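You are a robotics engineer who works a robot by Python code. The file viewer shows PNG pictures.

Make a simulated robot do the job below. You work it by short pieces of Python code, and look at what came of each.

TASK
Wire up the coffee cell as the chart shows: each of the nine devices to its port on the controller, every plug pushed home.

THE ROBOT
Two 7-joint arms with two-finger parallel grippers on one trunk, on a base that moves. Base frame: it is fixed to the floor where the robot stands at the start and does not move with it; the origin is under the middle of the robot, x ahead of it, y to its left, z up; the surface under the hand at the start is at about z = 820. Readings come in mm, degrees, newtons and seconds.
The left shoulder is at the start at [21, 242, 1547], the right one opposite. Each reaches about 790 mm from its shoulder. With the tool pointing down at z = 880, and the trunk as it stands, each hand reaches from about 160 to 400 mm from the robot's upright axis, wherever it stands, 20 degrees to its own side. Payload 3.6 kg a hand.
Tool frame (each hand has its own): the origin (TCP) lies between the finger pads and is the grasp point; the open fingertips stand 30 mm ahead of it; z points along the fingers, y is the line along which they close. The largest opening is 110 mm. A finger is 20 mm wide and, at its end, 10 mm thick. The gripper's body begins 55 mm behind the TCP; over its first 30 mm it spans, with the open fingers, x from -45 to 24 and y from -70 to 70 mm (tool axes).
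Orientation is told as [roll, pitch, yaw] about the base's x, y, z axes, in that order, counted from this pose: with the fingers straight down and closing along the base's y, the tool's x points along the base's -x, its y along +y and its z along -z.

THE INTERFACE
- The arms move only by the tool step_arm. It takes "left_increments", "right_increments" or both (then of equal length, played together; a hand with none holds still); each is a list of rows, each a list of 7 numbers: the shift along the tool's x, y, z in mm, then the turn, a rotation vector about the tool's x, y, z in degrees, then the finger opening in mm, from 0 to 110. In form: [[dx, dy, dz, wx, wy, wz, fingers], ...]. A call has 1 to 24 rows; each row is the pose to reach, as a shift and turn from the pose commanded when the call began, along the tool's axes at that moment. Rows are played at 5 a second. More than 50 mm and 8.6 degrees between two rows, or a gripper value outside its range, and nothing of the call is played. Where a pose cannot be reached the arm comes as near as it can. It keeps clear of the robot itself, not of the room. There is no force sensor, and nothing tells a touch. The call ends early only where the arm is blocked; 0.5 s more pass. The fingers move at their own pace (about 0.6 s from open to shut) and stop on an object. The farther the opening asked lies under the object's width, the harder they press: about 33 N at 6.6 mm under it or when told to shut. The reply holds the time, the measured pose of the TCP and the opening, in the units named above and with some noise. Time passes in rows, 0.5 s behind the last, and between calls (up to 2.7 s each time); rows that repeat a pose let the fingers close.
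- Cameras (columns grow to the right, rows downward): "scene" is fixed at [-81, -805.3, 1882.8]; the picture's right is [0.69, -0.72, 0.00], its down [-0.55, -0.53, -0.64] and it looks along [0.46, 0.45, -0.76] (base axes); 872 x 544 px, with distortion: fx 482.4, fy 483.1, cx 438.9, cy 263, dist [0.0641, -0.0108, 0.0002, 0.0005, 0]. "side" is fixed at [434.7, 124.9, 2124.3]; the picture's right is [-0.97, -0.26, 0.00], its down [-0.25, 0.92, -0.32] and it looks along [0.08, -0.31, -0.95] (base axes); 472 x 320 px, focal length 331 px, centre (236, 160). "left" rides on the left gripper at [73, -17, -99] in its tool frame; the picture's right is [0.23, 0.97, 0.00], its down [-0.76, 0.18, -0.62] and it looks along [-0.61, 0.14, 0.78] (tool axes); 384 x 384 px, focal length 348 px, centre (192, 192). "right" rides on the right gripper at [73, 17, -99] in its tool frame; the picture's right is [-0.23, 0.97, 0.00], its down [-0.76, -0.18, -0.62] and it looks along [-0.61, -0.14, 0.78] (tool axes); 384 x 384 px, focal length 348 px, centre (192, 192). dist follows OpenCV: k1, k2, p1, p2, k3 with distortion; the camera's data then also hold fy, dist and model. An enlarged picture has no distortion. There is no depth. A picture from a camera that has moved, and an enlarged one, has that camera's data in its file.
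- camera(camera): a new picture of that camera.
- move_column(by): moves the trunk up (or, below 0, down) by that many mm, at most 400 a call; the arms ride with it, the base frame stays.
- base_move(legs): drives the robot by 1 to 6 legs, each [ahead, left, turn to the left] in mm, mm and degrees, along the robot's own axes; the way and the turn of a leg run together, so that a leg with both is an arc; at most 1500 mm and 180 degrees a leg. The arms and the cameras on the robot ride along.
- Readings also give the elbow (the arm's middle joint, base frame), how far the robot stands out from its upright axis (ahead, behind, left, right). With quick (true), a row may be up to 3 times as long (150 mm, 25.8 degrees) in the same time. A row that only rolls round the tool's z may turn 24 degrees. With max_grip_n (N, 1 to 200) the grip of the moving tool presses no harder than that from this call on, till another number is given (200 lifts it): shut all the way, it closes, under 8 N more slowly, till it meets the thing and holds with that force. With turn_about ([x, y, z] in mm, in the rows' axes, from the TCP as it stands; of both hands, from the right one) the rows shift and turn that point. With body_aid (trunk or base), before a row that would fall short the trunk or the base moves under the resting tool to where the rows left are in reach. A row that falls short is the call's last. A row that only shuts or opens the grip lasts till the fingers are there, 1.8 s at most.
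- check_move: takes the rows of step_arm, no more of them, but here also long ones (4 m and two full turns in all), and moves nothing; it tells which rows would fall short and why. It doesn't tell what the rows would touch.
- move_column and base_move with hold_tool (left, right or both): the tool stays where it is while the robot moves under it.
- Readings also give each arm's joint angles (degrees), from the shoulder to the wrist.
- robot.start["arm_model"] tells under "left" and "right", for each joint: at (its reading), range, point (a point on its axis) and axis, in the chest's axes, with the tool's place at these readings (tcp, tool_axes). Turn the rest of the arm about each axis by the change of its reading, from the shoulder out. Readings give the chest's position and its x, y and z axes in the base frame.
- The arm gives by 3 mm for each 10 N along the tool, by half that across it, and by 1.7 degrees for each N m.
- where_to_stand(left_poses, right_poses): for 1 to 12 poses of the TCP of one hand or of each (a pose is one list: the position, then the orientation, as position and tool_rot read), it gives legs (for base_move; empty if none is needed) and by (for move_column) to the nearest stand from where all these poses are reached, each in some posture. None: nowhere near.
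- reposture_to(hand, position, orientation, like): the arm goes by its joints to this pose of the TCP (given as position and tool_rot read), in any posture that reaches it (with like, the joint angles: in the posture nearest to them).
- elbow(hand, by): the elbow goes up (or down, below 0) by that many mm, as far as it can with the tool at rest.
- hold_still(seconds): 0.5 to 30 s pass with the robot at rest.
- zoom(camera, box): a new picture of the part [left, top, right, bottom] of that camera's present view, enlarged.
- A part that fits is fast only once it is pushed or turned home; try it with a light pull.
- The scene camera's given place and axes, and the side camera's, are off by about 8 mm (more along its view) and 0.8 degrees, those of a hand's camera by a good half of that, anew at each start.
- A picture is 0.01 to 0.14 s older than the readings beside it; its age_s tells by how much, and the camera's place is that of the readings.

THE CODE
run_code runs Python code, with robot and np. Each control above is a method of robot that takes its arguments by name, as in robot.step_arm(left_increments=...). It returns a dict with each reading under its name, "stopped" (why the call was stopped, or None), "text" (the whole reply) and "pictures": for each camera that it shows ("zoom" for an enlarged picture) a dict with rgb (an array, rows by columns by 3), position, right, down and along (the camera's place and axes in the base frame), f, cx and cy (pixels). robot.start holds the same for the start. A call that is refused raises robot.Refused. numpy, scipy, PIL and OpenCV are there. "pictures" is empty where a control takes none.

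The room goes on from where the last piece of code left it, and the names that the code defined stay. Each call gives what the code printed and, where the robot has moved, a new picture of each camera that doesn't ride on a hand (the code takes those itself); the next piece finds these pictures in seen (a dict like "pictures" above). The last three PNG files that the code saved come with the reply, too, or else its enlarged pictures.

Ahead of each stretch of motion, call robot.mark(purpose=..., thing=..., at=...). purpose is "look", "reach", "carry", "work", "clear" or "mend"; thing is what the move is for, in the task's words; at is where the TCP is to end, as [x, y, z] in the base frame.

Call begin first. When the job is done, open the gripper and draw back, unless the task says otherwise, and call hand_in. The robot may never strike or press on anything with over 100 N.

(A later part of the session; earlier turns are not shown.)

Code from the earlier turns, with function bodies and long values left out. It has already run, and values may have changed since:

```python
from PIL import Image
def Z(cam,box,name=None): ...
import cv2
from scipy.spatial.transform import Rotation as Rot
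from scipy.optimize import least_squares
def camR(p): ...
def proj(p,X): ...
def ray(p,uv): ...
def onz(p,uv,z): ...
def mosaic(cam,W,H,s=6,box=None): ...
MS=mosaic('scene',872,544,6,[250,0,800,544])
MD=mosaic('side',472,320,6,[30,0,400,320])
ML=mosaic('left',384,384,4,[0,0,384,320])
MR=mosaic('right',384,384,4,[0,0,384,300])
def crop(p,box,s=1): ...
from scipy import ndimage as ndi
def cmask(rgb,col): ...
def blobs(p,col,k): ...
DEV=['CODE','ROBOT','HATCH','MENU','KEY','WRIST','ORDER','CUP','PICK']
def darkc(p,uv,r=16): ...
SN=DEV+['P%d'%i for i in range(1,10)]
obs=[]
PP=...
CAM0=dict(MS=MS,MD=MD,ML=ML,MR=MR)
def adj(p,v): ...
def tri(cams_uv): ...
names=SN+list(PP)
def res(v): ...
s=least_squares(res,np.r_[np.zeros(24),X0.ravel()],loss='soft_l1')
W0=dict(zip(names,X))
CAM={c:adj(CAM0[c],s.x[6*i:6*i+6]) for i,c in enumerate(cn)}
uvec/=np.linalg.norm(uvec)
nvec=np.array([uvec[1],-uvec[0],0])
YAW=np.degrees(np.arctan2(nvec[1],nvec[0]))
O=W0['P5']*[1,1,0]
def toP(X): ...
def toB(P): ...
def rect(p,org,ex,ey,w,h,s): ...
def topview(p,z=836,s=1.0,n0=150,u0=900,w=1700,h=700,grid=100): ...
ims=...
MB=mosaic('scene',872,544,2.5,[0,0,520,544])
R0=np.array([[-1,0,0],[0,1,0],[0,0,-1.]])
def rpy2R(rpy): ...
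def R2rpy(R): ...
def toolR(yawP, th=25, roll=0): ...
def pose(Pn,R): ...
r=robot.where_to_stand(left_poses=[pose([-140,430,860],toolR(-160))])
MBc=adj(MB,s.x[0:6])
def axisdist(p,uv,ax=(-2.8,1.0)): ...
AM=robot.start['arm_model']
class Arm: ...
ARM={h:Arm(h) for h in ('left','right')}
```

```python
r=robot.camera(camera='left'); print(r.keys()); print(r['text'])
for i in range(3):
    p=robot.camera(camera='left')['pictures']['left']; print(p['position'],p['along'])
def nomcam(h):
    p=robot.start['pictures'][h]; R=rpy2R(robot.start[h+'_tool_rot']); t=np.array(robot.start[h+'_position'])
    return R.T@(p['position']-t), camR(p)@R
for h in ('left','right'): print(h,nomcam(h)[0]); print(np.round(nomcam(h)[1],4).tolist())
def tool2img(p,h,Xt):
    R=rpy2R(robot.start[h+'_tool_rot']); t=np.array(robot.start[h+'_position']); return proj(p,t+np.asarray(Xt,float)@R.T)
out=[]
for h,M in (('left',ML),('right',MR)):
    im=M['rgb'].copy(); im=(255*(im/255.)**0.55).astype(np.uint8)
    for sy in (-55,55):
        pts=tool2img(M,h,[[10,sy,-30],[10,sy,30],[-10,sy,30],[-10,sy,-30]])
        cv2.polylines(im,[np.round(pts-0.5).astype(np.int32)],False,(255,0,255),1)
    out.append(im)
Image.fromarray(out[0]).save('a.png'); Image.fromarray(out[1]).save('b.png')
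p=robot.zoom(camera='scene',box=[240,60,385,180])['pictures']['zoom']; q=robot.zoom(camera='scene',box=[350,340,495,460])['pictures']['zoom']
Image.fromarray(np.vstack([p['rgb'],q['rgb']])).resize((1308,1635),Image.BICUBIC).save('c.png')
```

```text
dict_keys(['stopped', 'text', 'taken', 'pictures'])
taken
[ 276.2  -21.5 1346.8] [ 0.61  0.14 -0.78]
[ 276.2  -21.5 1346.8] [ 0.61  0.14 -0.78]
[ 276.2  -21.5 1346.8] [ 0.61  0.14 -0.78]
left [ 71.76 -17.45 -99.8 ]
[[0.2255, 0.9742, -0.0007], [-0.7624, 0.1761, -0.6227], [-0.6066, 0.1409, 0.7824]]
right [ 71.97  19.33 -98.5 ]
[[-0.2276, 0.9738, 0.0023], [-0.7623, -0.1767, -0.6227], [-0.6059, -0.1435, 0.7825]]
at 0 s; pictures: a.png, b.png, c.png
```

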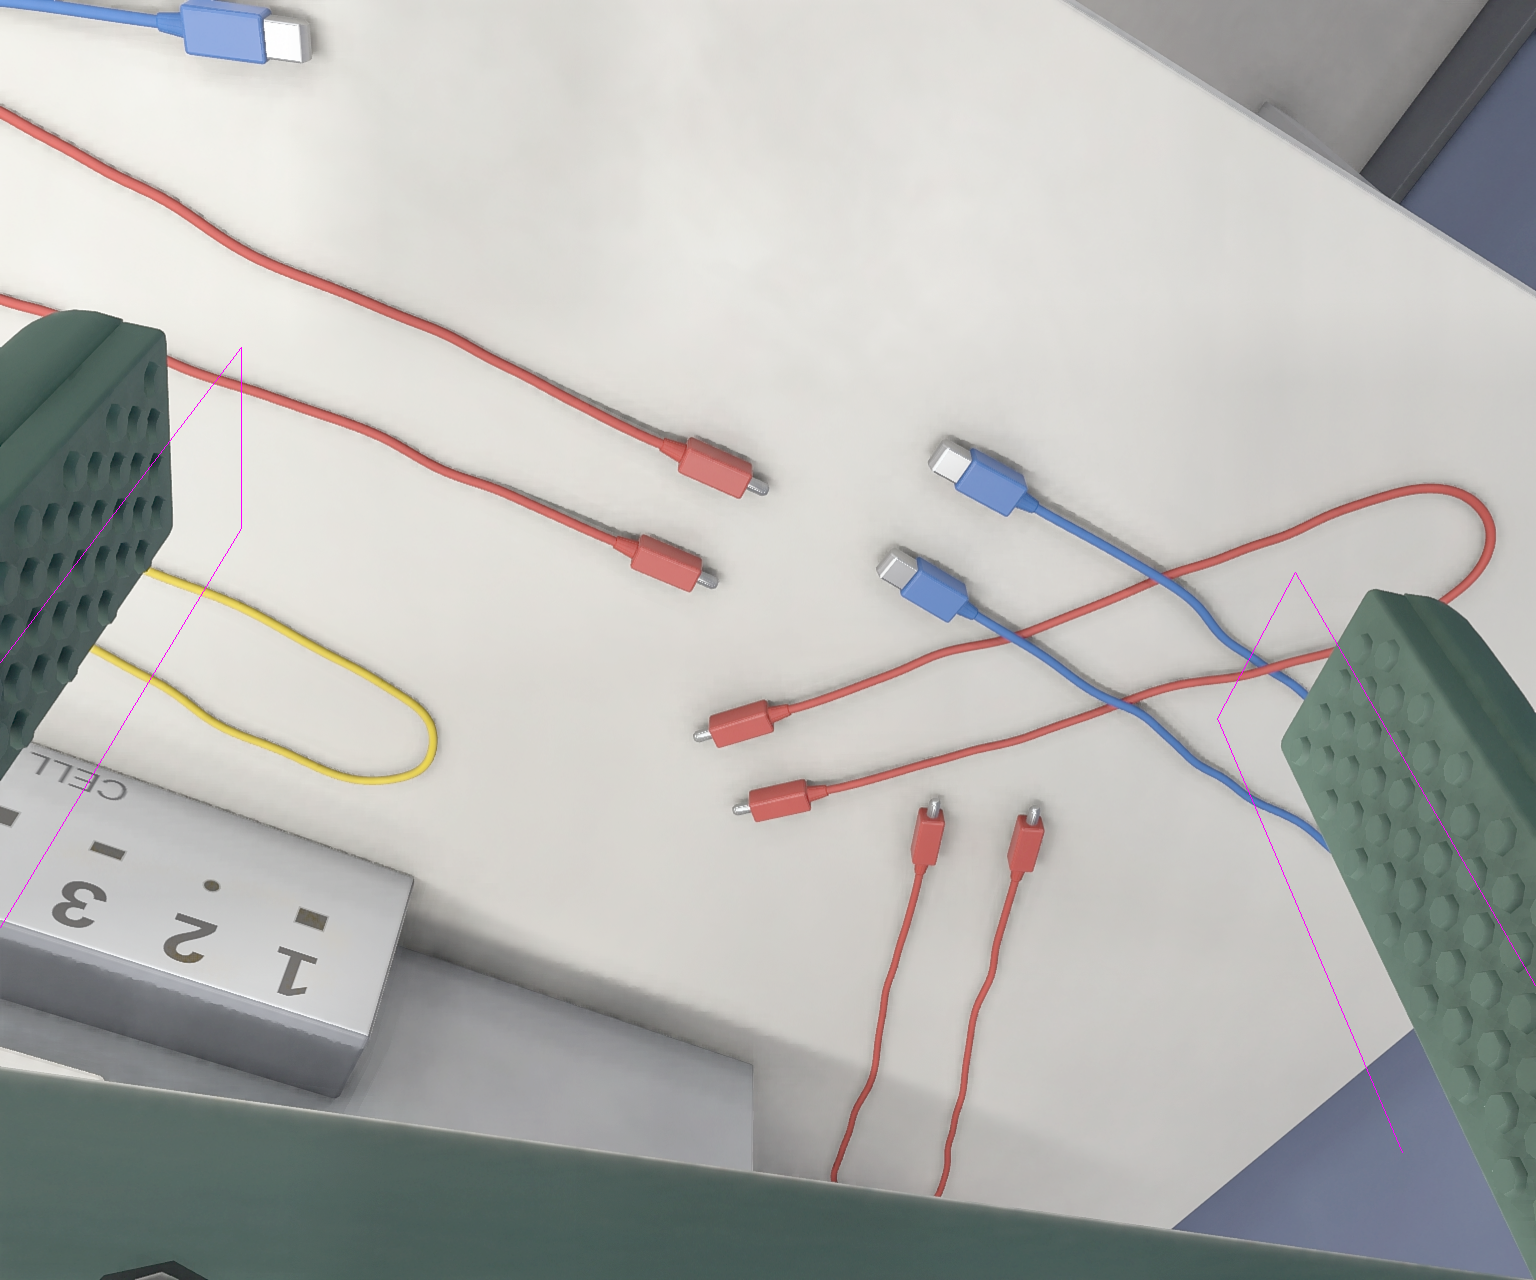

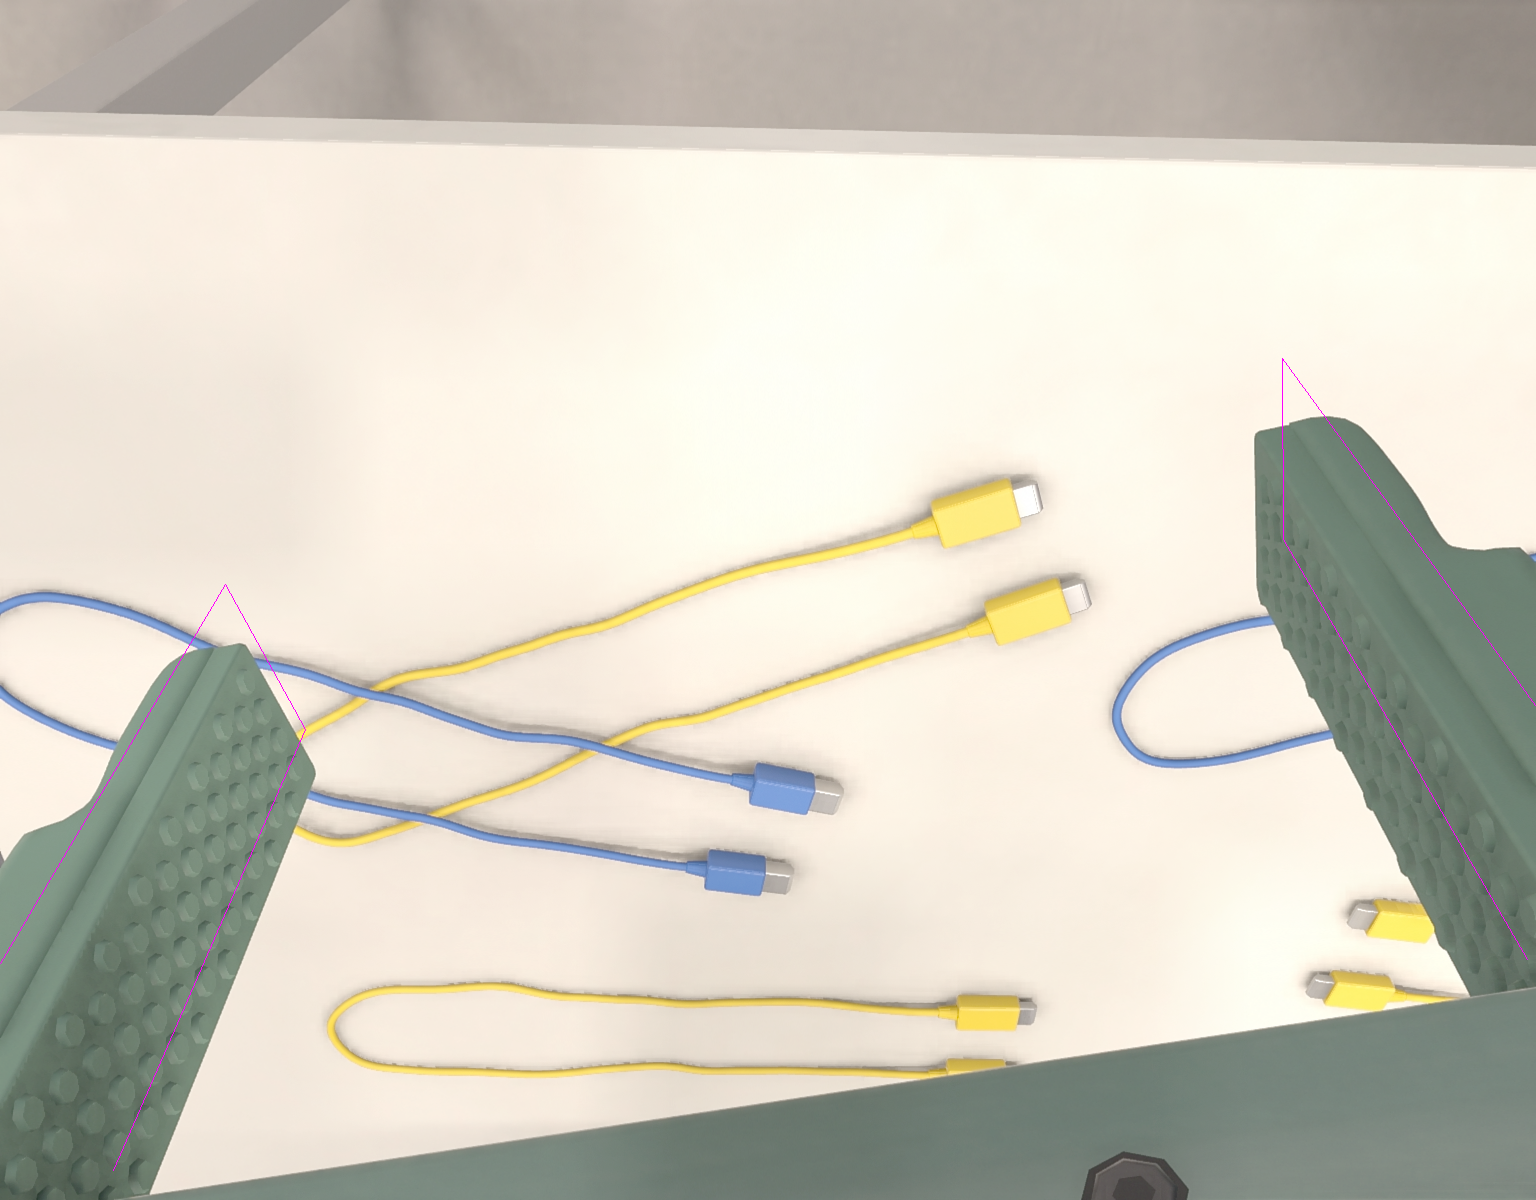

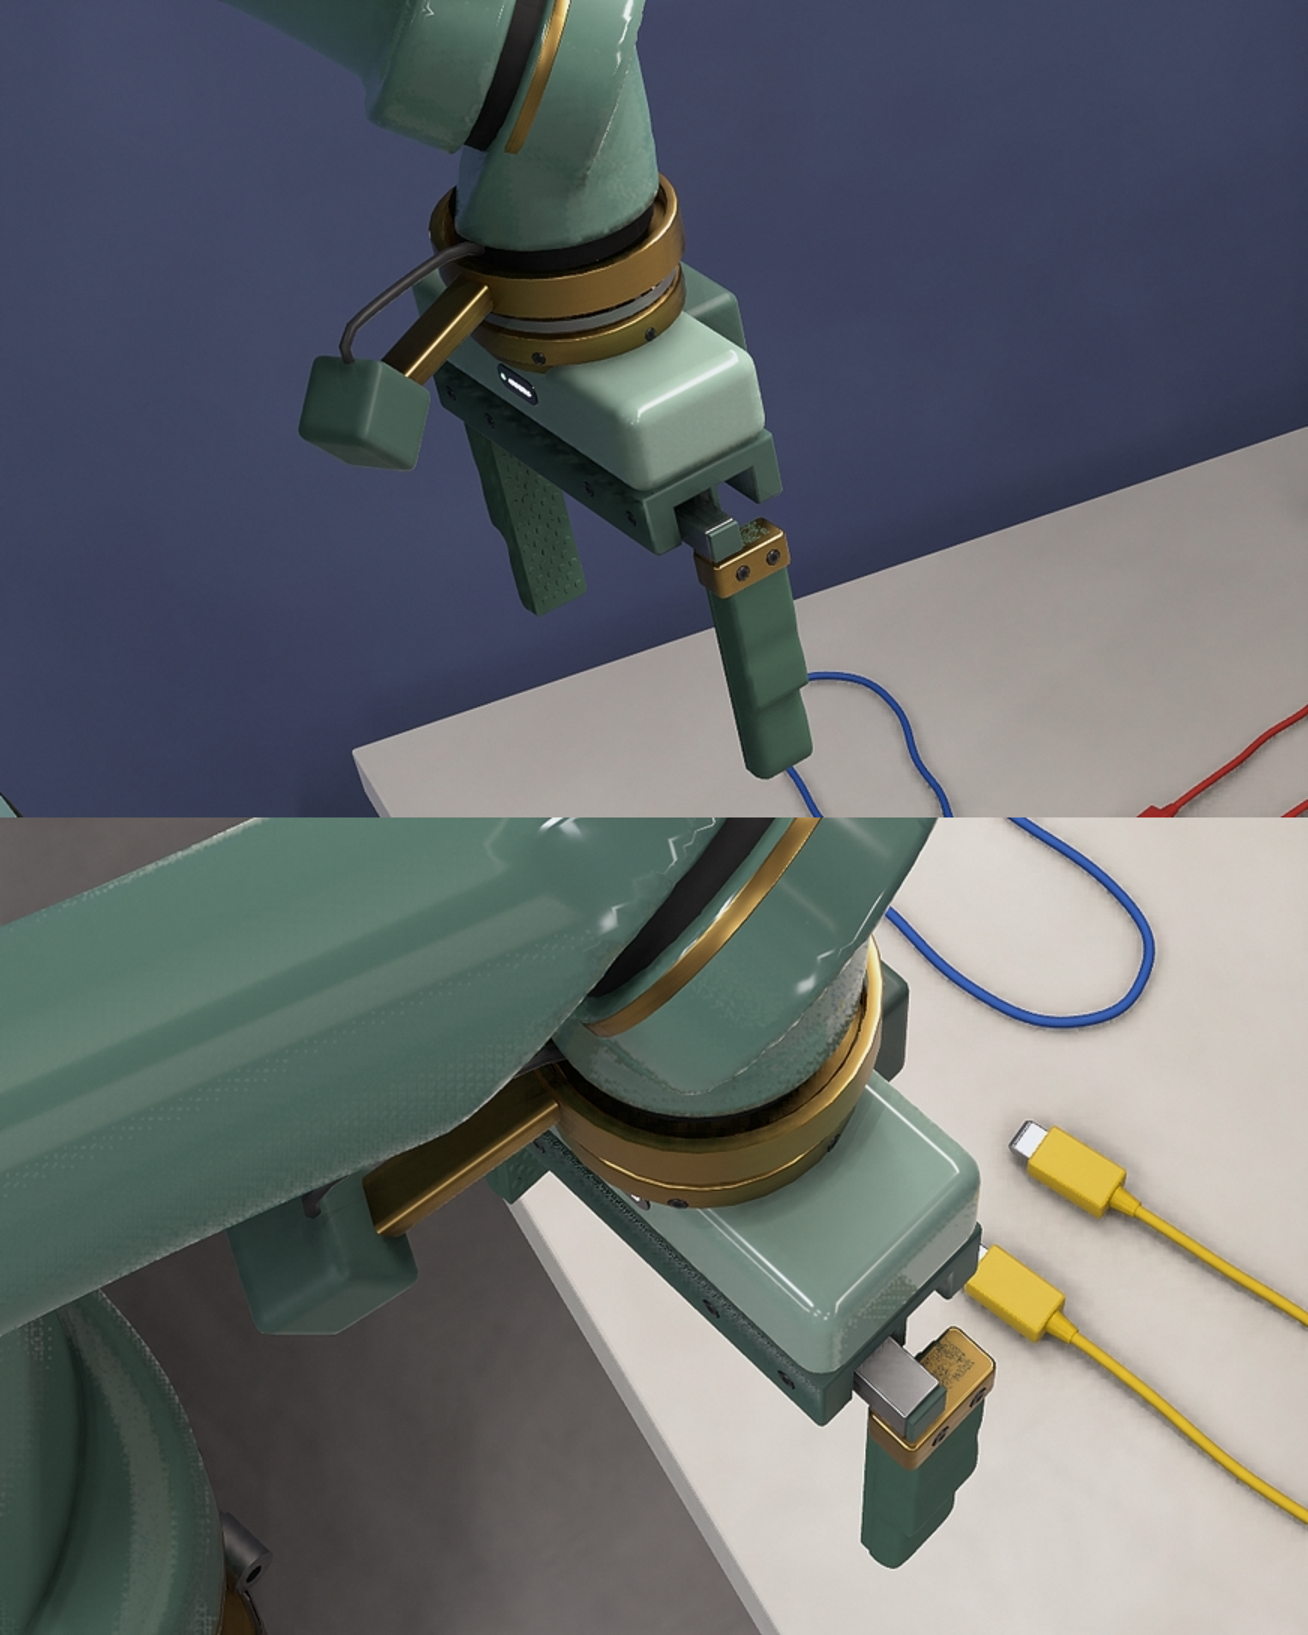

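```python
def gridcrop(p,c,r=60,s=6,gam=0.6,step=20):
    x0,y0=int(c[0]-r),int(c[1]-r)
    im=np.array(crop(p,[x0,y0,x0+2*r,y0+2*r],s)); im=(255*(im/255.)**gam).astype(np.uint8).copy()
    for x in range((x0//step+1)*step,x0+2*r,step):
        cv2.putText(im,str(x),(int((x-x0)*s)-14,12),0,0.4,(255,0,0),1)
        for y in range((y0//step+1)*step,y0+2*r,step): cv2.circle(im,(int((x-x0)*s),int((y-y0)*s)),1,(255,0,0),-1)
    for y in range((y0//step+1)*step,y0+2*r,step): cv2.putText(im,str(y),(0,int((y-y0)*s)+4),0,0.4,(255,0,0),1)
    return im
a=[gridcrop(ML,c,35,6,0.5,10) for c in ((166,333),(172,523),(1372,589),(1281,745))]
b=[gridcrop(MR,c,35,6,0.7,10) for c in ((243,643),(315,773),(1255,433),(1257,597))]
Image.fromarray(np.vstack([np.hstack(a),np.hstack(b)])).save('a.png')
```

```text
at 0 s; pictures: a.png
```

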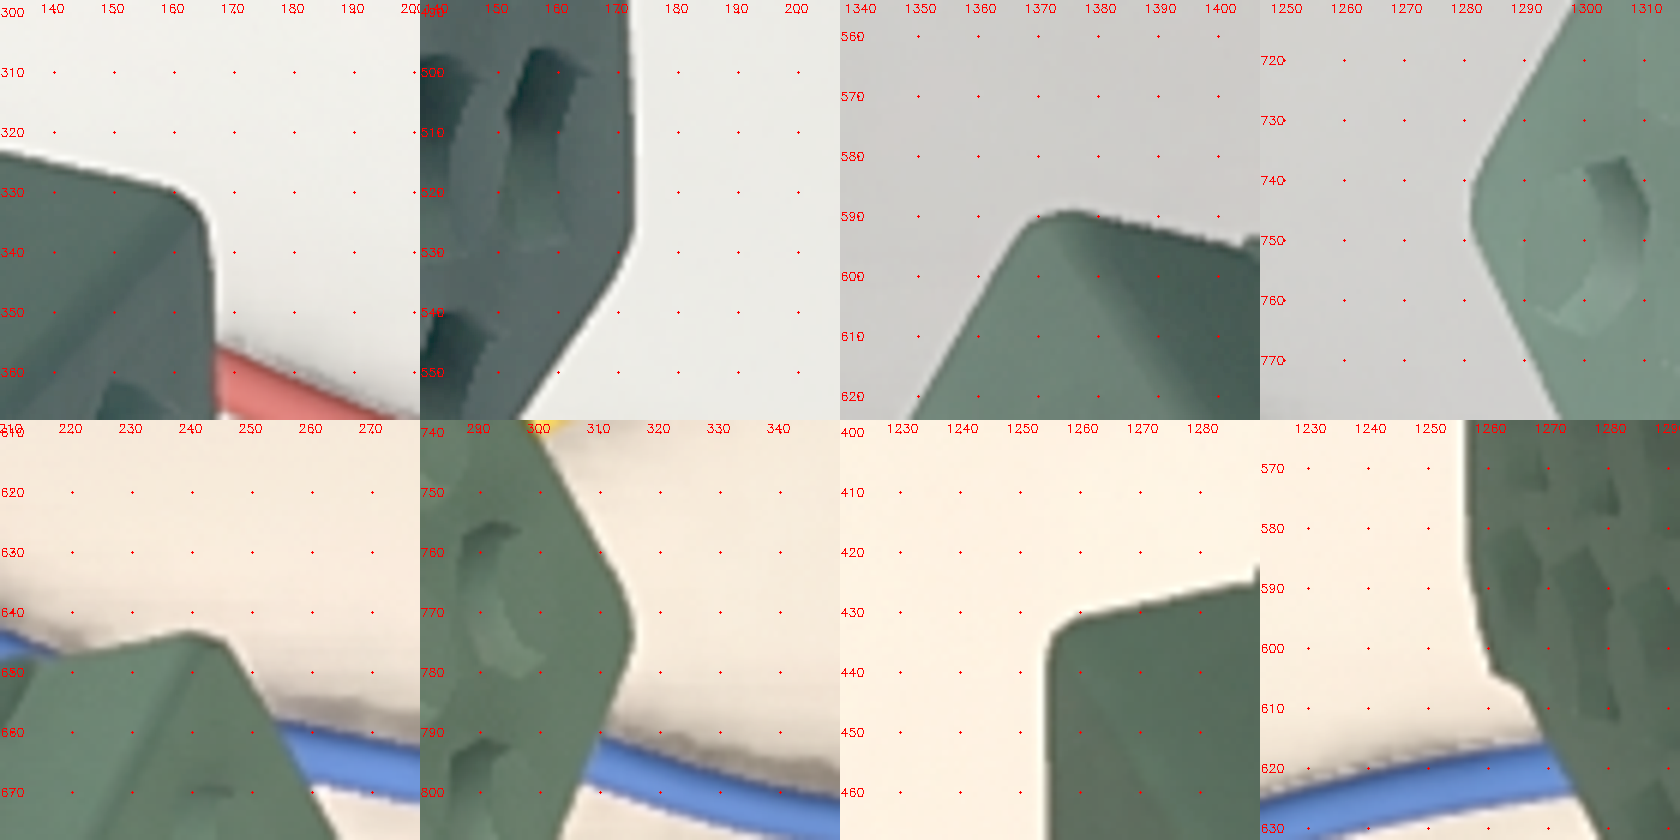

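```python
def mountR(h):
    sg=1 if h=='left' else -1
    al=np.array([-0.6063,0.1422*sg,0.7825]); al/=np.linalg.norm(al)
    ri=np.cross(np.array([0,0,1.]),al); ri/=np.linalg.norm(ri); ri*=np.sign(ri[1])
    return np.array([ri,np.cross(al,ri),al])
MOUNT={h:(np.array([73.,-17. if h=='left' else 17.,-99.]),mountR(h)) for h in ('left','right')}
print(MOUNT)
def toolpose(p,h):
    # tool pose from the (nominal) camera data of a hand picture
    R=camR(p).T@MOUNT[h][1]; return np.array(p['position'])-R@MOUNT[h][0],R
def adjc(p,v):
    q=dict(p); R=camR(p); q['position']=np.array(p['position'])+v[:3]@R
    R=Rot.from_rotvec(np.radians(v[3:6])).as_matrix().T@R
    q['right'],q['down'],q['along']=R; return q
def meta(p): return {k:p[k] for k in ('position','right','down','along','f','cx','cy')}
for h,M in (('left',ML),('right',MR)):
    t,R=toolpose(M,h); print(t,R2rpy(R))
# observations: (camera name, meta, kind, what, uv, sigma)
OBS=[]
cm={'MS':'scene','MD':'side','ML':'left','MR':'right'}
for c,n,uv in obs: OBS.append((cm[c],meta(CAM0[c]),'pt',n,np.array(uv),0.5 if n in SN else 2.0))
for h,M,L in (('left',ML,[(-1,1,166.3,331),(-1,-1,173,528),(1,1,1369.5,587.5),(1,-1,1279.5,745)]),('right',MR,[(-1,1,244.5,642),(-1,-1,317,772.5),(1,1,1254.3,432),(1,-1,1256.5,596)])):
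    for sy,sx,u,v in L: OBS.append((h,meta(M),'fin',(toolpose(M,h),sy,sx,110.),np.array([u,v]),1.5))
for sx,uv in ((1,(535/1.5,614/1.5)),(-1,(586/1.5,594/1.5))): OBS.append(('scene',meta(p),'fin',(toolpose(ML,'left'),1,sx,110.),np.array(uv),2.0))
CN=['scene','side','left','right']
def sockP(n,pitch,dz,z0):
    return np.array([0,(5-int(n[1]))*pitch,z0]) if n[0]=='P' and n[1].isdigit() else np.array([0,(4-DEV.index(n))*2*pitch,z0+dz])
PN=list(PP)
def unpack(v):
    d={c:v[6*i:6*i+6] for i,c in enumerate(CN)}
    d['pan']=v[24:30]; d['fin']=v[30:33]; d['zp']=v[33]; d['pl']=v[34:].reshape(-1,2); return d
def panel_pt(d,P):
    ox,oy,yaw=d['pan'][:3]; c,s_=np.cos(np.radians(yaw)),np.sin(np.radians(yaw))
    return np.array([ox+c*P[0]-s_*P[1],oy+s_*P[0]+c*P[1],P[2]])
def obs_res(d,o):
    cam,m,kind,what,uv,sg=o
    if kind=='pt':
        if what in SN: X=panel_pt(d,sockP(what,*d['pan'][3:6]))
        else: X=np.r_[d['pl'][PN.index(what)],d['zp']+(0.7 if what[0]=='B' else 0)]
    else:
        (t,R),sy,sx,w=what; a,dy,tz=d['fin']; X=t+R@np.array([sx*a,sy*(w/2+dy),tz])
    return proj(adjc(m,d[cam]),X)-uv
def bres(v):
    d=unpack(v); r=[obs_res(d,o)/o[5] for o in OBS]
    for c in CN:
        sp,sa=(np.array([7,7,14.]),0.7) if c in('scene','side') else (np.array([4,4,9.]),0.45)
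        r+=[d[c][:3]/sp,d[c][3:]/sa]
    r.append((d['fin']-[10,0.3,30])/[0.5,0.5,0.5])
    return np.concatenate(r)
v0=np.r_[np.zeros(24),O[0],O[1],YAW,45.68,133.9,881.2,10,0.3,30,838.3,np.array([W0[n][:2] for n in PN]).ravel()]
def runBA(v0):
    s=least_squares(bres,v0,loss='soft_l1',f_scale=2,x_scale='jac'); d=unpack(s.x)
    sd=unpack(np.sqrt(np.diag(np.linalg.inv(s.jac.T@s.jac))))
    print('cost',s.cost,len(s.fun))
    for k in CN+['pan','fin','zp']: print(k,np.round(d[k],2),'+-',np.round(sd[k],2))
    return s.x,d
vBA,CAL=runBA(v0)
for o in OBS:
    if o[2]=='fin': print(o[0],obs_res(CAL,o))
```

```text
{'left': (array([ 73., -17., -99.]), array([[ 0.23,  0.97, -0.  ],
       [-0.76,  0.18, -0.62],
       [-0.61,  0.14,  0.78]])), 'right': (array([ 73.,  17., -99.]), array([[-0.23,  0.97, -0.  ],
       [-0.76, -0.18, -0.62],
       [-0.61, -0.14,  0.78]]))}
[ 349.18   -4.39 1247.8 ] [0.04 0.01 0.03]
[ 133.88 -577.14 1180.79] [-0.13  0.03  0.14]
cost 17.972869313824624 227
scene [ 3.17  1.19  5.73  0.58 -0.37 -0.34] +- [2.07 1.66 3.16 0.07 0.08 0.07]
side [-2.21  2.29  3.38  0.14 -0.34  0.25] +- [2.2  2.06 3.32 0.07 0.07 0.09]
left [-0.99 -1.58 16.77  0.18 -0.14  0.11] +- [0.5  0.47 1.14 0.11 0.18 0.07]
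right [ 2.7  -6.74 -7.08 -0.64  0.04  0.02] +- [0.68 0.54 1.33 0.15 0.22 0.1 ]
pan [ 728.39 -300.48  -14.34   45.81  134.47  872.79] +- [2.41 1.2  0.09 0.19 0.57 2.62]
fin [ 9.69  0.43 29.9 ] +- [0.1  0.45 0.5 ]
zp 829.93 +- 2.76
left [-0.3  -0.97]
left [0.49 1.71]
left [ 0.31 -0.22]
left [-0.63 -0.26]
right [-0.64  0.51]
right [ 0.53 -0.1 ]
right [0.01 1.42]
right [ 0.19 -2.8 ]
scene [0.74 1.41]
scene [-0.39 -2.35]
at 0 s; pictures: none, as the robot has not moved
```

```python
from scipy.spatial import ConvexHull
def setpanel():
    global O,YAW,nvec,uvec,SOCK
    O=np.array([CAL['pan'][0],CAL['pan'][1],0]); YAW=CAL['pan'][2]
    nvec=np.array([np.cos(np.radians(YAW)),np.sin(np.radians(YAW)),0]); uvec=np.array([-nvec[1],nvec[0],0])
    SOCK={n:toB(sockP(n,*CAL['pan'][3:6])) for n in SN}
setpanel()
def cal(p,c): return adjc(p,CAL[c])
sph=np.array([[x,y,z] for x in(-1,-.41,0,.41,1) for y in(-1,-.41,0,.41,1) for z in(-1,-.41,0,.41,1) if max(abs(x),abs(y),abs(z))==1],float); sph/=np.linalg.norm(sph,axis=1,keepdims=True)
def boxpts(L,W,H,r=1.0):
    # plug frame: origin at the centre of the body's front face, x toward the tip, z up
    sg=np.sign(sph)
    P=[]
    for sx in(-1,1):
        for sy in(-1,1):
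            for sz in(-1,1):
                k=(sg[:,0]*sx>=0)&(sg[:,1]*sy>=0)&(sg[:,2]*sz>=0)
                P.append(np.array([-L/2+sx*(L/2-r),sy*(W/2-r),sz*(H/2-r)])+r*sph[k])
    return np.vstack(P)
def tippts(col,t):
    l,w,h,ch=t
    if col=='r':
        a=np.linspace(0,2*np.pi,24,endpoint=False); C=np.c_[np.cos(a),np.sin(a)]
        return np.vstack([np.c_[np.full(24,x),C*rr] for x,rr in((0,w/2),(l-ch,w/2),(l,w/2-ch*0.7))])
    return np.array([[x,sy*(w/2-i),sz*(h/2-i)] for x,i in((0,0),(l-ch,0),(l,ch*0.7)) for sy in(-1,1) for sz in(-1,1)],float)
def conepts(L):
    a=np.linspace(0,2*np.pi,16,endpoint=False); C=np.c_[np.cos(a),np.sin(a)]
    return np.vstack([np.c_[np.full(16,x),C*rr] for x,rr in((-L,3.8),(-L-9,2.6),(-L-25,2.6))])
def hull2(uv): return uv[ConvexHull(uv).vertices]
def sdist(Hh,q):
    e=np.roll(Hh,-1,0)-Hh; n=np.c_[e[:,1],-e[:,0]]; n/=np.linalg.norm(n,axis=1,keepdims=True)+1e-12
    return (q@n.T-(Hh*n).sum(1)).max(1)
def samples(Hh,step):
    e=np.roll(Hh,-1,0)-Hh; ln=np.linalg.norm(e,axis=1); cs=np.r_[0,np.cumsum(ln)]
    t=np.arange(step/2,cs[-1],step); i=np.searchsorted(cs,t,'right')-1
    return Hh[i]+e[i]*((t-cs[i])/ln[i])[:,None], np.c_[e[i,1],-e[i,0]]/ln[i,None]
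def colness(rgb,col):
    f=rgb.astype(np.float32); R,G,B=f[...,0],f[...,1],f[...,2]
    return {'r':R-np.maximum(G,B),'y':np.minimum(R,G)-B,'b':B-np.maximum(R,G*0.5+R*0.5)}[col]
def samp(img,q): return ndi.map_coordinates(img,[q[...,1]-0.5,q[...,0]-0.5],order=1,mode='nearest')
DIM={'r':dict(b=[26.,13.,11.],t=[9.5,5.5,5.5,1.5]),'y':dict(b=[28.,18.,11.],t=[9.,12.,4.5,1.5]),'b':dict(b=[25.,16.,12.],t=[13.,12.,8.,2.])}
def edges(p,col,t,R,b,rng,occl=None):
    Hh=hull2(proj(p,t+boxpts(*b)@R.T)); size=np.ptp(Hh,axis=0).max()
    q,n=samples(Hh,max(size/60,1.5))
    ok=(sdist(hull2(proj(p,t+conepts(b[0])@R.T)),q)>2)&(sdist(hull2(proj(p,t+tippts(col,DIM[col]['t'])@R.T)),q)>2)
    h,w=p['rgb'].shape[:2]; ok&=(q[:,0]>4)&(q[:,0]<w-4)&(q[:,1]>4)&(q[:,1]<h-4)
    if occl is not None:
        for Ho in occl: ok&=sdist(Ho,q)>3
    q,n=q[ok],n[ok]
    if len(q)==0: return np.zeros((0,2))
    x0,y0=np.maximum(Hh.min(0)-rng-12,0).astype(int); x1,y1=(Hh.max(0)+rng+12).astype(int)
    C=colness(p['rgb'][y0:y1,x0:x1],col); C=cv2.GaussianBlur(C,(0,0),0.8)
    ss=np.arange(-rng-4,rng+4.01,0.5); pr=samp(C,q[:,None]+ss[None,:,None]*n[:,None]-[x0,y0])
    out=[]
    for k in range(len(q)):
        v=pr[k]; g=v[:-6]-v[6:]
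        good=(v[6:]<np.maximum(0.45*v[:-6],0)+12)
        sc=g*np.where(np.r_[v[10:],[v[-1]]*4]<np.maximum(0.5*v[:-6],0)+5,1,0.2)
        j=sc.argmax()+3
        if g[j-3]<14: continue
        a=v[max(j-8,0):max(j-4,1)].mean(); c=v[min(j+5,len(v)-1):j+9].mean(); mid=(a+c)/2
        if a-c<22: continue
        for jj in sorted(range(max(j-5,0),min(j+5,len(v)-1)),key=lambda i:abs(i+0.5-j)):
            if v[jj]>=mid>v[jj+1]:
                out.append(q[k]+n[k]*(ss[jj]+0.5*(v[jj]-mid)/(v[jj]-v[jj+1]))); break
    return np.array(out).reshape(-1,2)
def Rz(a): return Rot.from_euler('z',a,degrees=True).as_matrix()
def overlay(p,col,t,R,E=None,size=420,gam=0.8,extra=None,pad=0.75):
    b=DIM[col]['b']; Hb=hull2(proj(p,t+boxpts(*b)@R.T)); Ht=hull2(proj(p,t+tippts(col,DIM[col]['t'])@R.T))
    A=np.vstack([Hb,Ht]); c=(A.min(0)+A.max(0))/2; r=np.ptp(A,axis=0).max()*pad; k=size/(2*r); o=c-r
    M=np.array([[k,0,-k*o[0]+0.5*k-0.5],[0,k,-k*o[1]+0.5*k-0.5]])
    im=cv2.warpAffine(p['rgb'],M,(size,size),flags=cv2.INTER_CUBIC); im=(255*(im/255.)**gam).astype(np.uint8).copy()
    def pl(Hh,cc,closed=True): cv2.polylines(im,[np.round(((Hh-o)*k-0.5)*16).astype(np.int32)],closed,cc,1,cv2.LINE_AA,4)
    pl(Hb,(0,255,0)); pl(Ht,(255,0,255))
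    if extra:
        for Hh,cc in extra: pl(Hh,cc)
    if E is not None:
        for e in E: cv2.circle(im,tuple(np.round((e-o)*k-0.5).astype(int)),1,(0,0,0),-1)
    return im
def sheet(ims,nc,name):
    ims=list(ims)
    while len(ims)%nc: ims.append(np.zeros_like(ims[0]))
    Image.fromarray(np.vstack([np.hstack(ims[i:i+nc]) for i in range(0,len(ims),nc)])).save(name)
HEAD={'R1':-161,'R2':-43,'R3':90,'B1':-95,'B2':110,'B3':80,'Y1':-97,'Y2':90,'Y3':111}
VW={'MS':cal(MS,'scene'),'MD':cal(MD,'side'),'ML':cal(ML,'left'),'MR':cal(MR,'right')}
PL={}; ims=[]
for col in 'ryb':
    ns=[n for n in PN if n[0].lower()==col]
    x=np.r_[DIM[col]['b'],np.array([np.r_[CAL['pl'][PN.index(n)]+Rz(YAW+HEAD[n[:2]])[:2,0]*DIM[col]['b'][0]/2,CAL['zp'],YAW+HEAD[n[:2]]] for n in ns]).ravel()]
    for rng in (8,5,3,3):
        E={(i,v):edges(VW[v],col,x[3+4*i:6+4*i],Rz(x[6+4*i]),x[:3],rng) for i,n in enumerate(ns) for v in PP[n]}
        def f(x):
            B=boxpts(*x[:3]); return np.concatenate([sdist(hull2(proj(VW[v],x[3+4*i:6+4*i]+B@Rz(x[6+4*i]).T)),e) for (i,v),e in E.items() if len(e)])
        s_=least_squares(f,x,loss='soft_l1',f_scale=0.5,diff_step=None,x_scale=1.0,max_nfev=15); x=s_.x
    DIM[col]['b']=list(x[:3]); print(col,x[:3],np.median(abs(s_.fun)))
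    for i,n in enumerate(ns):
        PL[n]=(x[3+4*i:6+4*i].copy(),x[6+4*i]); print(n,toP(PL[n][0]),round(PL[n][1]-YAW,1))
        v=[v for v in PP[n]][-1]
        if i in(0,2,4,5): ims.append(overlay(VW[v],col,PL[n][0],Rz(PL[n][1]),E[(i,v)]))
sheet(ims,4,'a.png')
```

```text
r [27.   11.34 11.41] 0.13942014084449283
R1a [-173.26  471.51  829.11] -157.9
R1b [-155.41  427.12  829.24] -157.7
R2a [-120.77  349.2   828.98] -46.6
R2b [-151.86  313.63  829.06] -42.2
R3a [-221.4   271.78  828.56] 91.5
R3b [-269.13  270.83  828.48] 91.2
y [28.86 16.44  9.23] 0.26567620902432054
Y1a [ -94.37 -134.11  828.97] -97.9
Y1b [-141.52 -126.95  828.67] -97.9
Y2a [ -25.07 -281.78  827.89] 89.9
Y2b [ -74.19 -282.28  830.49] 90.0
Y3a [-308.88 -295.05  828.15] 113.5
Y3b [-349.95 -319.64  828.3 ] 110.1
b [25.08 14.59 12.31] 0.13771356361371545
B1a [-262.6   350.18  829.21] -96.1
B1b [-314.35  343.82  829.71] -92.2
B2a [-339.66   60.27  829.35] 110.5
B2b [-384.51   43.13  829.87] 110.4
B3a [-164.91 -407.76  832.23] 81.8
B3b [-212.43 -388.44  831.79] 77.1
at 0 s; pictures: a.png
```

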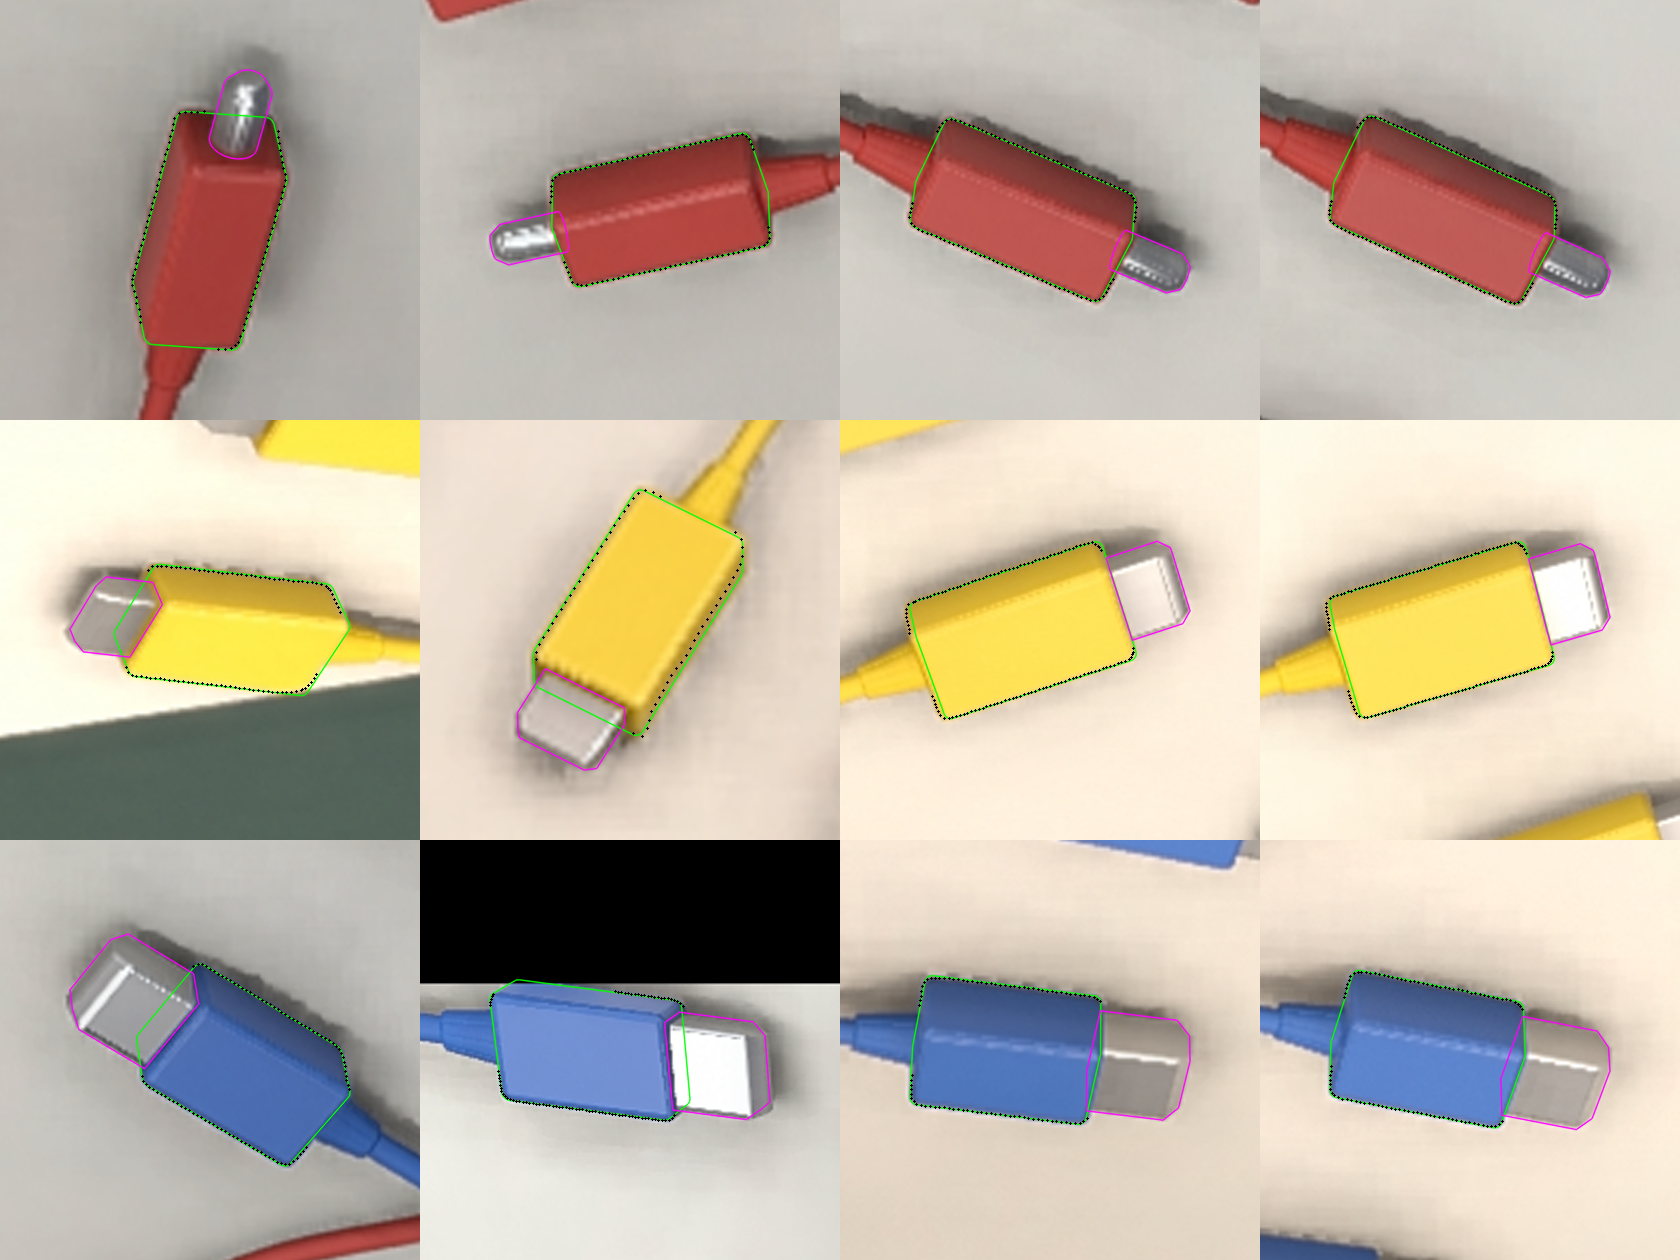

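```python
DIM['r']['b']=[27.2,11.6,11.6]; DIM['y']['b']=[29.0,16.6,9.6]; DIM['b']['b']=[25.2,14.7,12.5]
TH=25.
ZT=823.3
GX={'r':-15.,'y':-15.5,'b':-14.5}
def grasp_local(col,clear=1.0):
    # tool pose in the plug frame
    Rl=Rot.from_euler('y',-TH,degrees=True).as_matrix()@R0
    tipc=np.array([GX[col],0,-DIM[col]['b'][2]/2+clear+9.7*np.sin(np.radians(TH))])
    return tipc-30*Rl[:,2],Rl
def tool_for(col,t,R,gl=None):
    a,Rl=gl if gl is not None else grasp_local(col); return t+R@a,R@Rl
def chest_of(n0,u0,hd=0,z=1250): return toB([n0,u0,z]),Rz(YAW+hd)
def ik_step(arm,q,p,R,iters=12,null=True):
    q=np.array(q,float); lo,hi=arm.rng[:,0]+2,arm.rng[:,1]-2; mid=(lo+hi)/2; half=(hi-lo)/2
    for k in range(iters):
        pc,Rc,P,A=arm.fk(q,True)
        e=np.r_[(p-pc)/200,Rot.from_matrix(R@Rc.T).as_rotvec()]
        J=np.vstack([np.cross(A,pc-P).T/200,A.T]); Ji=J.T@np.linalg.inv(J@J.T+2e-4*np.eye(6))
        dq=Ji@e
        if null and k<iters-3:
            x=(q-mid)/half; g=-(x**5)*0.25*170/half
            dq+=(np.eye(7)-Ji@J)@g
        m=abs(dq).max()
        if m>0.3: dq*=0.3/m
        q=np.clip(q+np.degrees(dq),lo,hi)
    pc,Rc=arm.fk(q); return q,np.linalg.norm(p-pc)+3*np.degrees(np.linalg.norm(Rot.from_matrix(R@Rc.T).as_rotvec()))
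QS={'left':np.array([40,25,-30,70,60,-90,40.]),'right':np.array([40,25,-30,70,90,-90,0.])}
for h in ARM:
    cp,cR=chest_of(-635,0)
    sg=1 if h=='left' else -1
    q=np.array(robot.start[h+'_joint angles'])
    p0,R0_=ARM[h].fk(q); p1=cR.T@(toB([-200,200*sg,900])-cp); R1=cR.T@toolR(0)
    for a in np.linspace(0,1,20): q,e=ik_step(ARM[h],q,p0+(p1-p0)*a,Rot.from_rotvec(a*Rot.from_matrix(R1@R0_.T).as_rotvec()).as_matrix()@R0_)
    QS[h]=q.copy(); print(h,q,e,toP(cp+cR@ARM[h].fk(q,True)[2][3]))
    for d in (1,-1):
        q=QS[h].copy()
        for y in range(0,260,10):
            q,e=ik_step(ARM[h],q,p1,cR.T@toolR(d*y))
            if y%30==0: print('   ',d*y,np.round(q),round(e,1),np.round(toP(cp+cR@ARM[h].fk(q,True)[2][3])))
```

```text
left [ 47.49  45.41 -71.92 112.65  63.17 -92.49  93.36] 3.4796871867187954e-12 [-433.19  444.76 1095.54]
    0 [ 46.  45. -71. 113.  63. -93.  93.] 0.0 [-435.  444. 1092.]
    30 [  44.   37.  -67.  109.   69. -117.  130.] 0.0 [-421.  407. 1068.]
    60 [  53.   31.  -75.  100.   85. -131.  170.] 0.0 [-385.  380. 1089.]
    90 [  93.   19. -129.   89.  111.  -90.  170.] 57.0 [-312.  321. 1248.]
    120 [ 105.    2. -145.   81.  144.  -68.  170.] 164.2 [-308.  237. 1309.]
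    150 [ 108.    1. -145.   78.  162.  -66.  170.] 267.8 [-311.  231. 1323.]
    180 [ 105.    5. -145.   72.  162.  -69.  170.] 308.0 [-307.  251. 1307.]
    210 [  99.    9. -145.   62.  162.  -79.  170.] 328.4 [-305.  277. 1273.]
    240 [  70.   -0. -107.   16.  162. -162.  170.] 490.6 [-324.  213. 1138.]
    0 [ 46.  45. -71. 113.  63. -93.  93.] 0.0 [-435.  444. 1092.]
    -30 [ 46.  50. -68. 111.  69. -76.  51.] 0.0 [-450.  464. 1104.]
    -60 [ 47.  51. -66. 104.  87. -71.   7.] 0.0 [-448.  467. 1110.]
    -90 [ 48.  47. -63.  94. 106. -83. -29.] 0.0 [-432.  450. 1105.]
    -120 [  52.   40.  -64.   82.  118. -101.  -54.] 0.0 [-404.  421. 1103.]
    -150 [  59.   33.  -71.   73.  126. -115.  -76.] 0.0 [-374.  390. 1117.]
    -180 [  66.   28.  -81.   69.  129. -122.  -97.] 0.0 [-350.  363. 1135.]
    -210 [  69.   25.  -89.   71.  126. -125. -118.] 0.0 [-339.  347. 1146.]
    -240 [  69.   25.  -91.   79.  117. -127. -139.] 0.0 [-339.  346. 1146.]
right [  32.3    39.54  -52.16  112.68   61.08 -102.08   85.92] 5.445724293897848e-12 [-463.7  -422.26 1044.23]
    0 [  34.   40.  -54.  113.   61. -101.   87.] 0.0 [-461. -425. 1049.]
    30 [ 38.  48. -58. 111.  69. -82.  48.] 0.0 [-463. -455. 1079.]
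    60 [ 42.  49. -59. 104.  87. -76.   6.] 0.0 [-456. -461. 1094.]
    90 [ 46.  46. -59.  94. 105. -86. -28.] 0.0 [-436. -447. 1096.]
    120 [  51.   39.  -62.   82.  118. -102.  -54.] 0.0 [-406. -420. 1100.]
    150 [  59.   33.  -71.   73.  126. -115.  -76.] 0.0 [-374. -390. 1116.]
    180 [  66.   28.  -81.   69.  129. -122.  -97.] 0.0 [-351. -363. 1135.]
    210 [  69.   25.  -89.   71.  126. -125. -118.] 0.0 [-339. -346. 1146.]
    240 [  69.   25.  -91.   79.  117. -127. -139.] 0.0 [-339. -346. 1146.]
    0 [  34.   40.  -54.  113.   61. -101.   87.] 0.0 [-461. -425. 1049.]
    -30 [  36.   33.  -56.  109.   65. -122.  126.] 0.0 [-440. -391. 1038.]
    -60 [  41.   27.  -59.  100.   81. -143.  167.] 0.0 [-413. -361. 1043.]
    -90 [  91.   20. -125.   89.  110.  -94.  170.] 60.6 [-315. -328. 1238.]
    -120 [ 105.    2. -145.   81.  144.  -68.  170.] 164.1 [-308. -237. 1309.]
    -150 [ 108.    1. -145.   78.  162.  -66.  170.] 268.0 [-311. -231. 1323.]
    -180 [ 105.    5. -145.   72.  162.  -69.  170.] 308.6 [-307. -250. 1308.]
    -210 [  99.   10. -145.   62.  162.  -79.  170.] 329.6 [-305. -276. 1275.]
    -240 [  68.   -6. -111.    4.  162. -162.  168.] 474.1 [-333. -180. 1128.]
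at 0 s; pictures: none, as the robot has not moved
```

```python
def interp_pose(p0,R0_,p1,R1,a): return p0+(p1-p0)*a,Rot.from_rotvec(a*Rot.from_matrix(R1@R0_.T).as_rotvec()).as_matrix()@R0_
def reach(h,chest,p,R,q=None,n=8):
    cp,cR=chest; arm=ARM[h]; q=QS[h] if q is None else q
    p0,R0_=arm.fk(q); p1=cR.T@(p-cp); R1=cR.T@R
    for a in np.linspace(0,1,n+1)[1:]: q,e=ik_step(arm,q,*interp_pose(p0,R0_,p1,R1,a),iters=6 if a<1 else 14)
    w=np.linalg.norm(p1-190*R1[:,2]-arm.pt[1])
    return q,e,w
COLS={'P1':'b','P2':'r','P3':'y','P4':'b','P5':'r','P6':'y','P7':'b','P8':'y','P9':'r','ROBOT':'b','KEY':'r','CODE':'y','ORDER':'b','HATCH':'r','PICK':'y','MENU':'b','WRIST':'y','CUP':'r'}
T={n:tool_for(n[0].lower(),PL[n][0],Rz(PL[n][1])) for n in PN}
T.update({n:tool_for(COLS[n],SOCK[n],Rz(YAW)) for n in SN})
def table(h,items,stands):
    print(h,'      ',' '.join('%9s'%str(s_[1]) for s_ in stands))
    for n in items:
        row=[]
        for st in stands:
            q,e,w=reach(h,chest_of(*st),*T[n]); mg=np.minimum(q-ARM[h].rng[:,0],ARM[h].rng[:,1]-q); mg[3]=99
            row.append('%4d/%3d ' %(w,mg.min()) if e<1 else '%4d/ -- '%w)
        print('%-11s'%n,' '.join(row))
st=[(-630,u,0,1250) for u in (-200,-100,-50,0,50,100,150,200)]
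table('left',['R1a','R1b','R2a','R2b','B1a','B1b','Y1a','Y1b','P1','P2','P3','P4','P5','CODE','ROBOT','HATCH','MENU','KEY'],st)
table('right',['R3a','R3b','B2a','B2b','B3a','B3b','Y2a','Y2b','Y3a','Y3b','P4','P5','P6','P7','P9','MENU','KEY','WRIST','CUP','PICK'],st)
```

```text
left             -200      -100       -50         0        50       100       150       200
R1a          747/ --   689/ --   663/ --   641/ --   621/ --   605/ --   593/ 42   585/ 43 
R1b          733/ --   680/ --   658/ --   638/ --   623/ --   610/ --   602/ 36   598/ 35 
R2a          608/ --   551/ 52   526/ 57   506/ 64   490/ 70   478/ 72   472/ 67   471/ 61 
R2b          557/ 47   502/ 58   479/ 67   462/ 75   448/ 78   441/ 73   439/ 66   442/ 60 
B1a          592/ 39   527/ 35   498/ 39   474/ 43   453/ 49   438/ 55   427/ 60   422/ 65 
B1b          553/ 27   484/ 33   454/ 40   428/ 47   405/ 55   389/ 63   378/ 70   373/ 71 
Y1a          579/ 34   599/ 16   615/ --   634/ --   657/ --   683/ --   711/ --   742/ -- 
Y1b          535/ 45   556/ 31   572/ 22   592/ 11   616/ --   643/ --   672/ --   704/ -- 
P1           552/ 62   535/ 56   533/ 51   537/ 45   544/ 39   556/ 31   573/ 23   593/ 11 
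P2           541/ 60   533/ 51   535/ 46   543/ 39   555/ 32   571/ 24   590/ 13   614/ -- 
P3           534/ 57   534/ 46   541/ 40   553/ 33   568/ 25   588/ 14   611/ --   637/ -- 
P4           533/ 52   542/ 40   553/ 33   568/ 25   587/ 15   610/ --   636/ --   664/ -- 
P5           534/ 47   551/ 34   566/ 26   585/ 16   607/ --   633/ --   661/ --   692/ -- 
CODE         599/ 64   551/ 71   533/ 70   518/ 68   509/ 64   504/ 60   504/ 54   509/ 48 
ROBOT        555/ 71   521/ 68   511/ 65   505/ 60   505/ 55   509/ 49   518/ 42   531/ 35 
HATCH        523/ 69   505/ 61   504/ 56   507/ 50   515/ 43   528/ 36   545/ 28   566/ 19 
MENU         507/ 62   507/ 51   514/ 45   526/ 37   543/ 30   563/ 21   587/  9   614/ -- 
KEY          506/ 52   523/ 39   539/ 31   559/ 22   582/ 11   609/ --   638/ --   670/ -- 
right             -200      -100       -50         0        50       100       150       200
R3a          754/ --   677/ --   640/ --   606/ --   573/  6   544/ 17   517/ 26   495/ 35 
R3b          730/ --   649/ --   611/ --   575/ --   541/ 12   510/ 21   482/ 30   457/ 38 
B2a          552/  4   485/ 24   455/ 33   430/ 41   409/ 50   393/ 58   383/ 66   380/ 67 
B2b          515/  9   446/ 28   416/ 37   390/ 46   369/ 55   354/ 64   346/ 72   344/ 71 
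B3a          488/ 62   512/ 54   531/ 51   554/ 49   580/ 50   610/ --   641/ --   675/ -- 
B3b          437/ 70   459/ 59   478/ 53   501/ 48   528/ 45   558/ 44   591/ 48   626/ -- 
Y2a          628/ --   627/ --   633/ --   643/ --   656/ --   673/ --   693/ --   716/ -- 
Y2b          581/ 34   581/ 43   587/ 45   598/ 45   612/ --   630/ --   652/ --   676/ -- 
Y3a          412/ 63   413/ 57   422/ 53   437/ 49   457/ 44   482/ 41   510/ 38   541/ 37 
Y3b          371/ 70   379/ 61   393/ 55   412/ 49   436/ 43   465/ 38   496/ 34   531/ 32 
P4           722/ --   659/ --   631/ --   606/ --   584/ 16   565/ 26   551/ 33   540/ 40 
P5           692/ --   633/ --   607/ --   585/ 16   566/ 25   551/ 33   540/ 39   534/ 45 
P6           663/ --   608/ --   586/ 15   567/ 25   551/ 32   540/ 39   534/ 45   532/ 50 
P7           638/ --   589/ 14   569/ 24   554/ 31   543/ 38   536/ 44   533/ 49   536/ 54 
P9           592/ 11   556/ 30   544/ 37   536/ 43   533/ 48   534/ 53   541/ 57   551/ 59 
MENU         734/ --   665/ --   633/ --   604/ --   578/ 13   556/ 23   536/ 31   522/ 39 
KEY          670/ --   608/ --   582/ 11   559/ 22   539/ 30   523/ 38   512/ 44   505/ 50 
WRIST        613/ --   562/ 20   541/ 29   525/ 36   513/ 43   506/ 49   503/ 55   506/ 59 
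CUP          531/ 34   508/ 47   504/ 53   505/ 58   511/ 62   521/ 65   536/ 67   555/ 68 
PICK         509/ 46   504/ 57   509/ 61   518/ 65   533/ 67   551/ 68   573/ 67   599/ 63
at 0 s; pictures: none, as the robot has not moved
```

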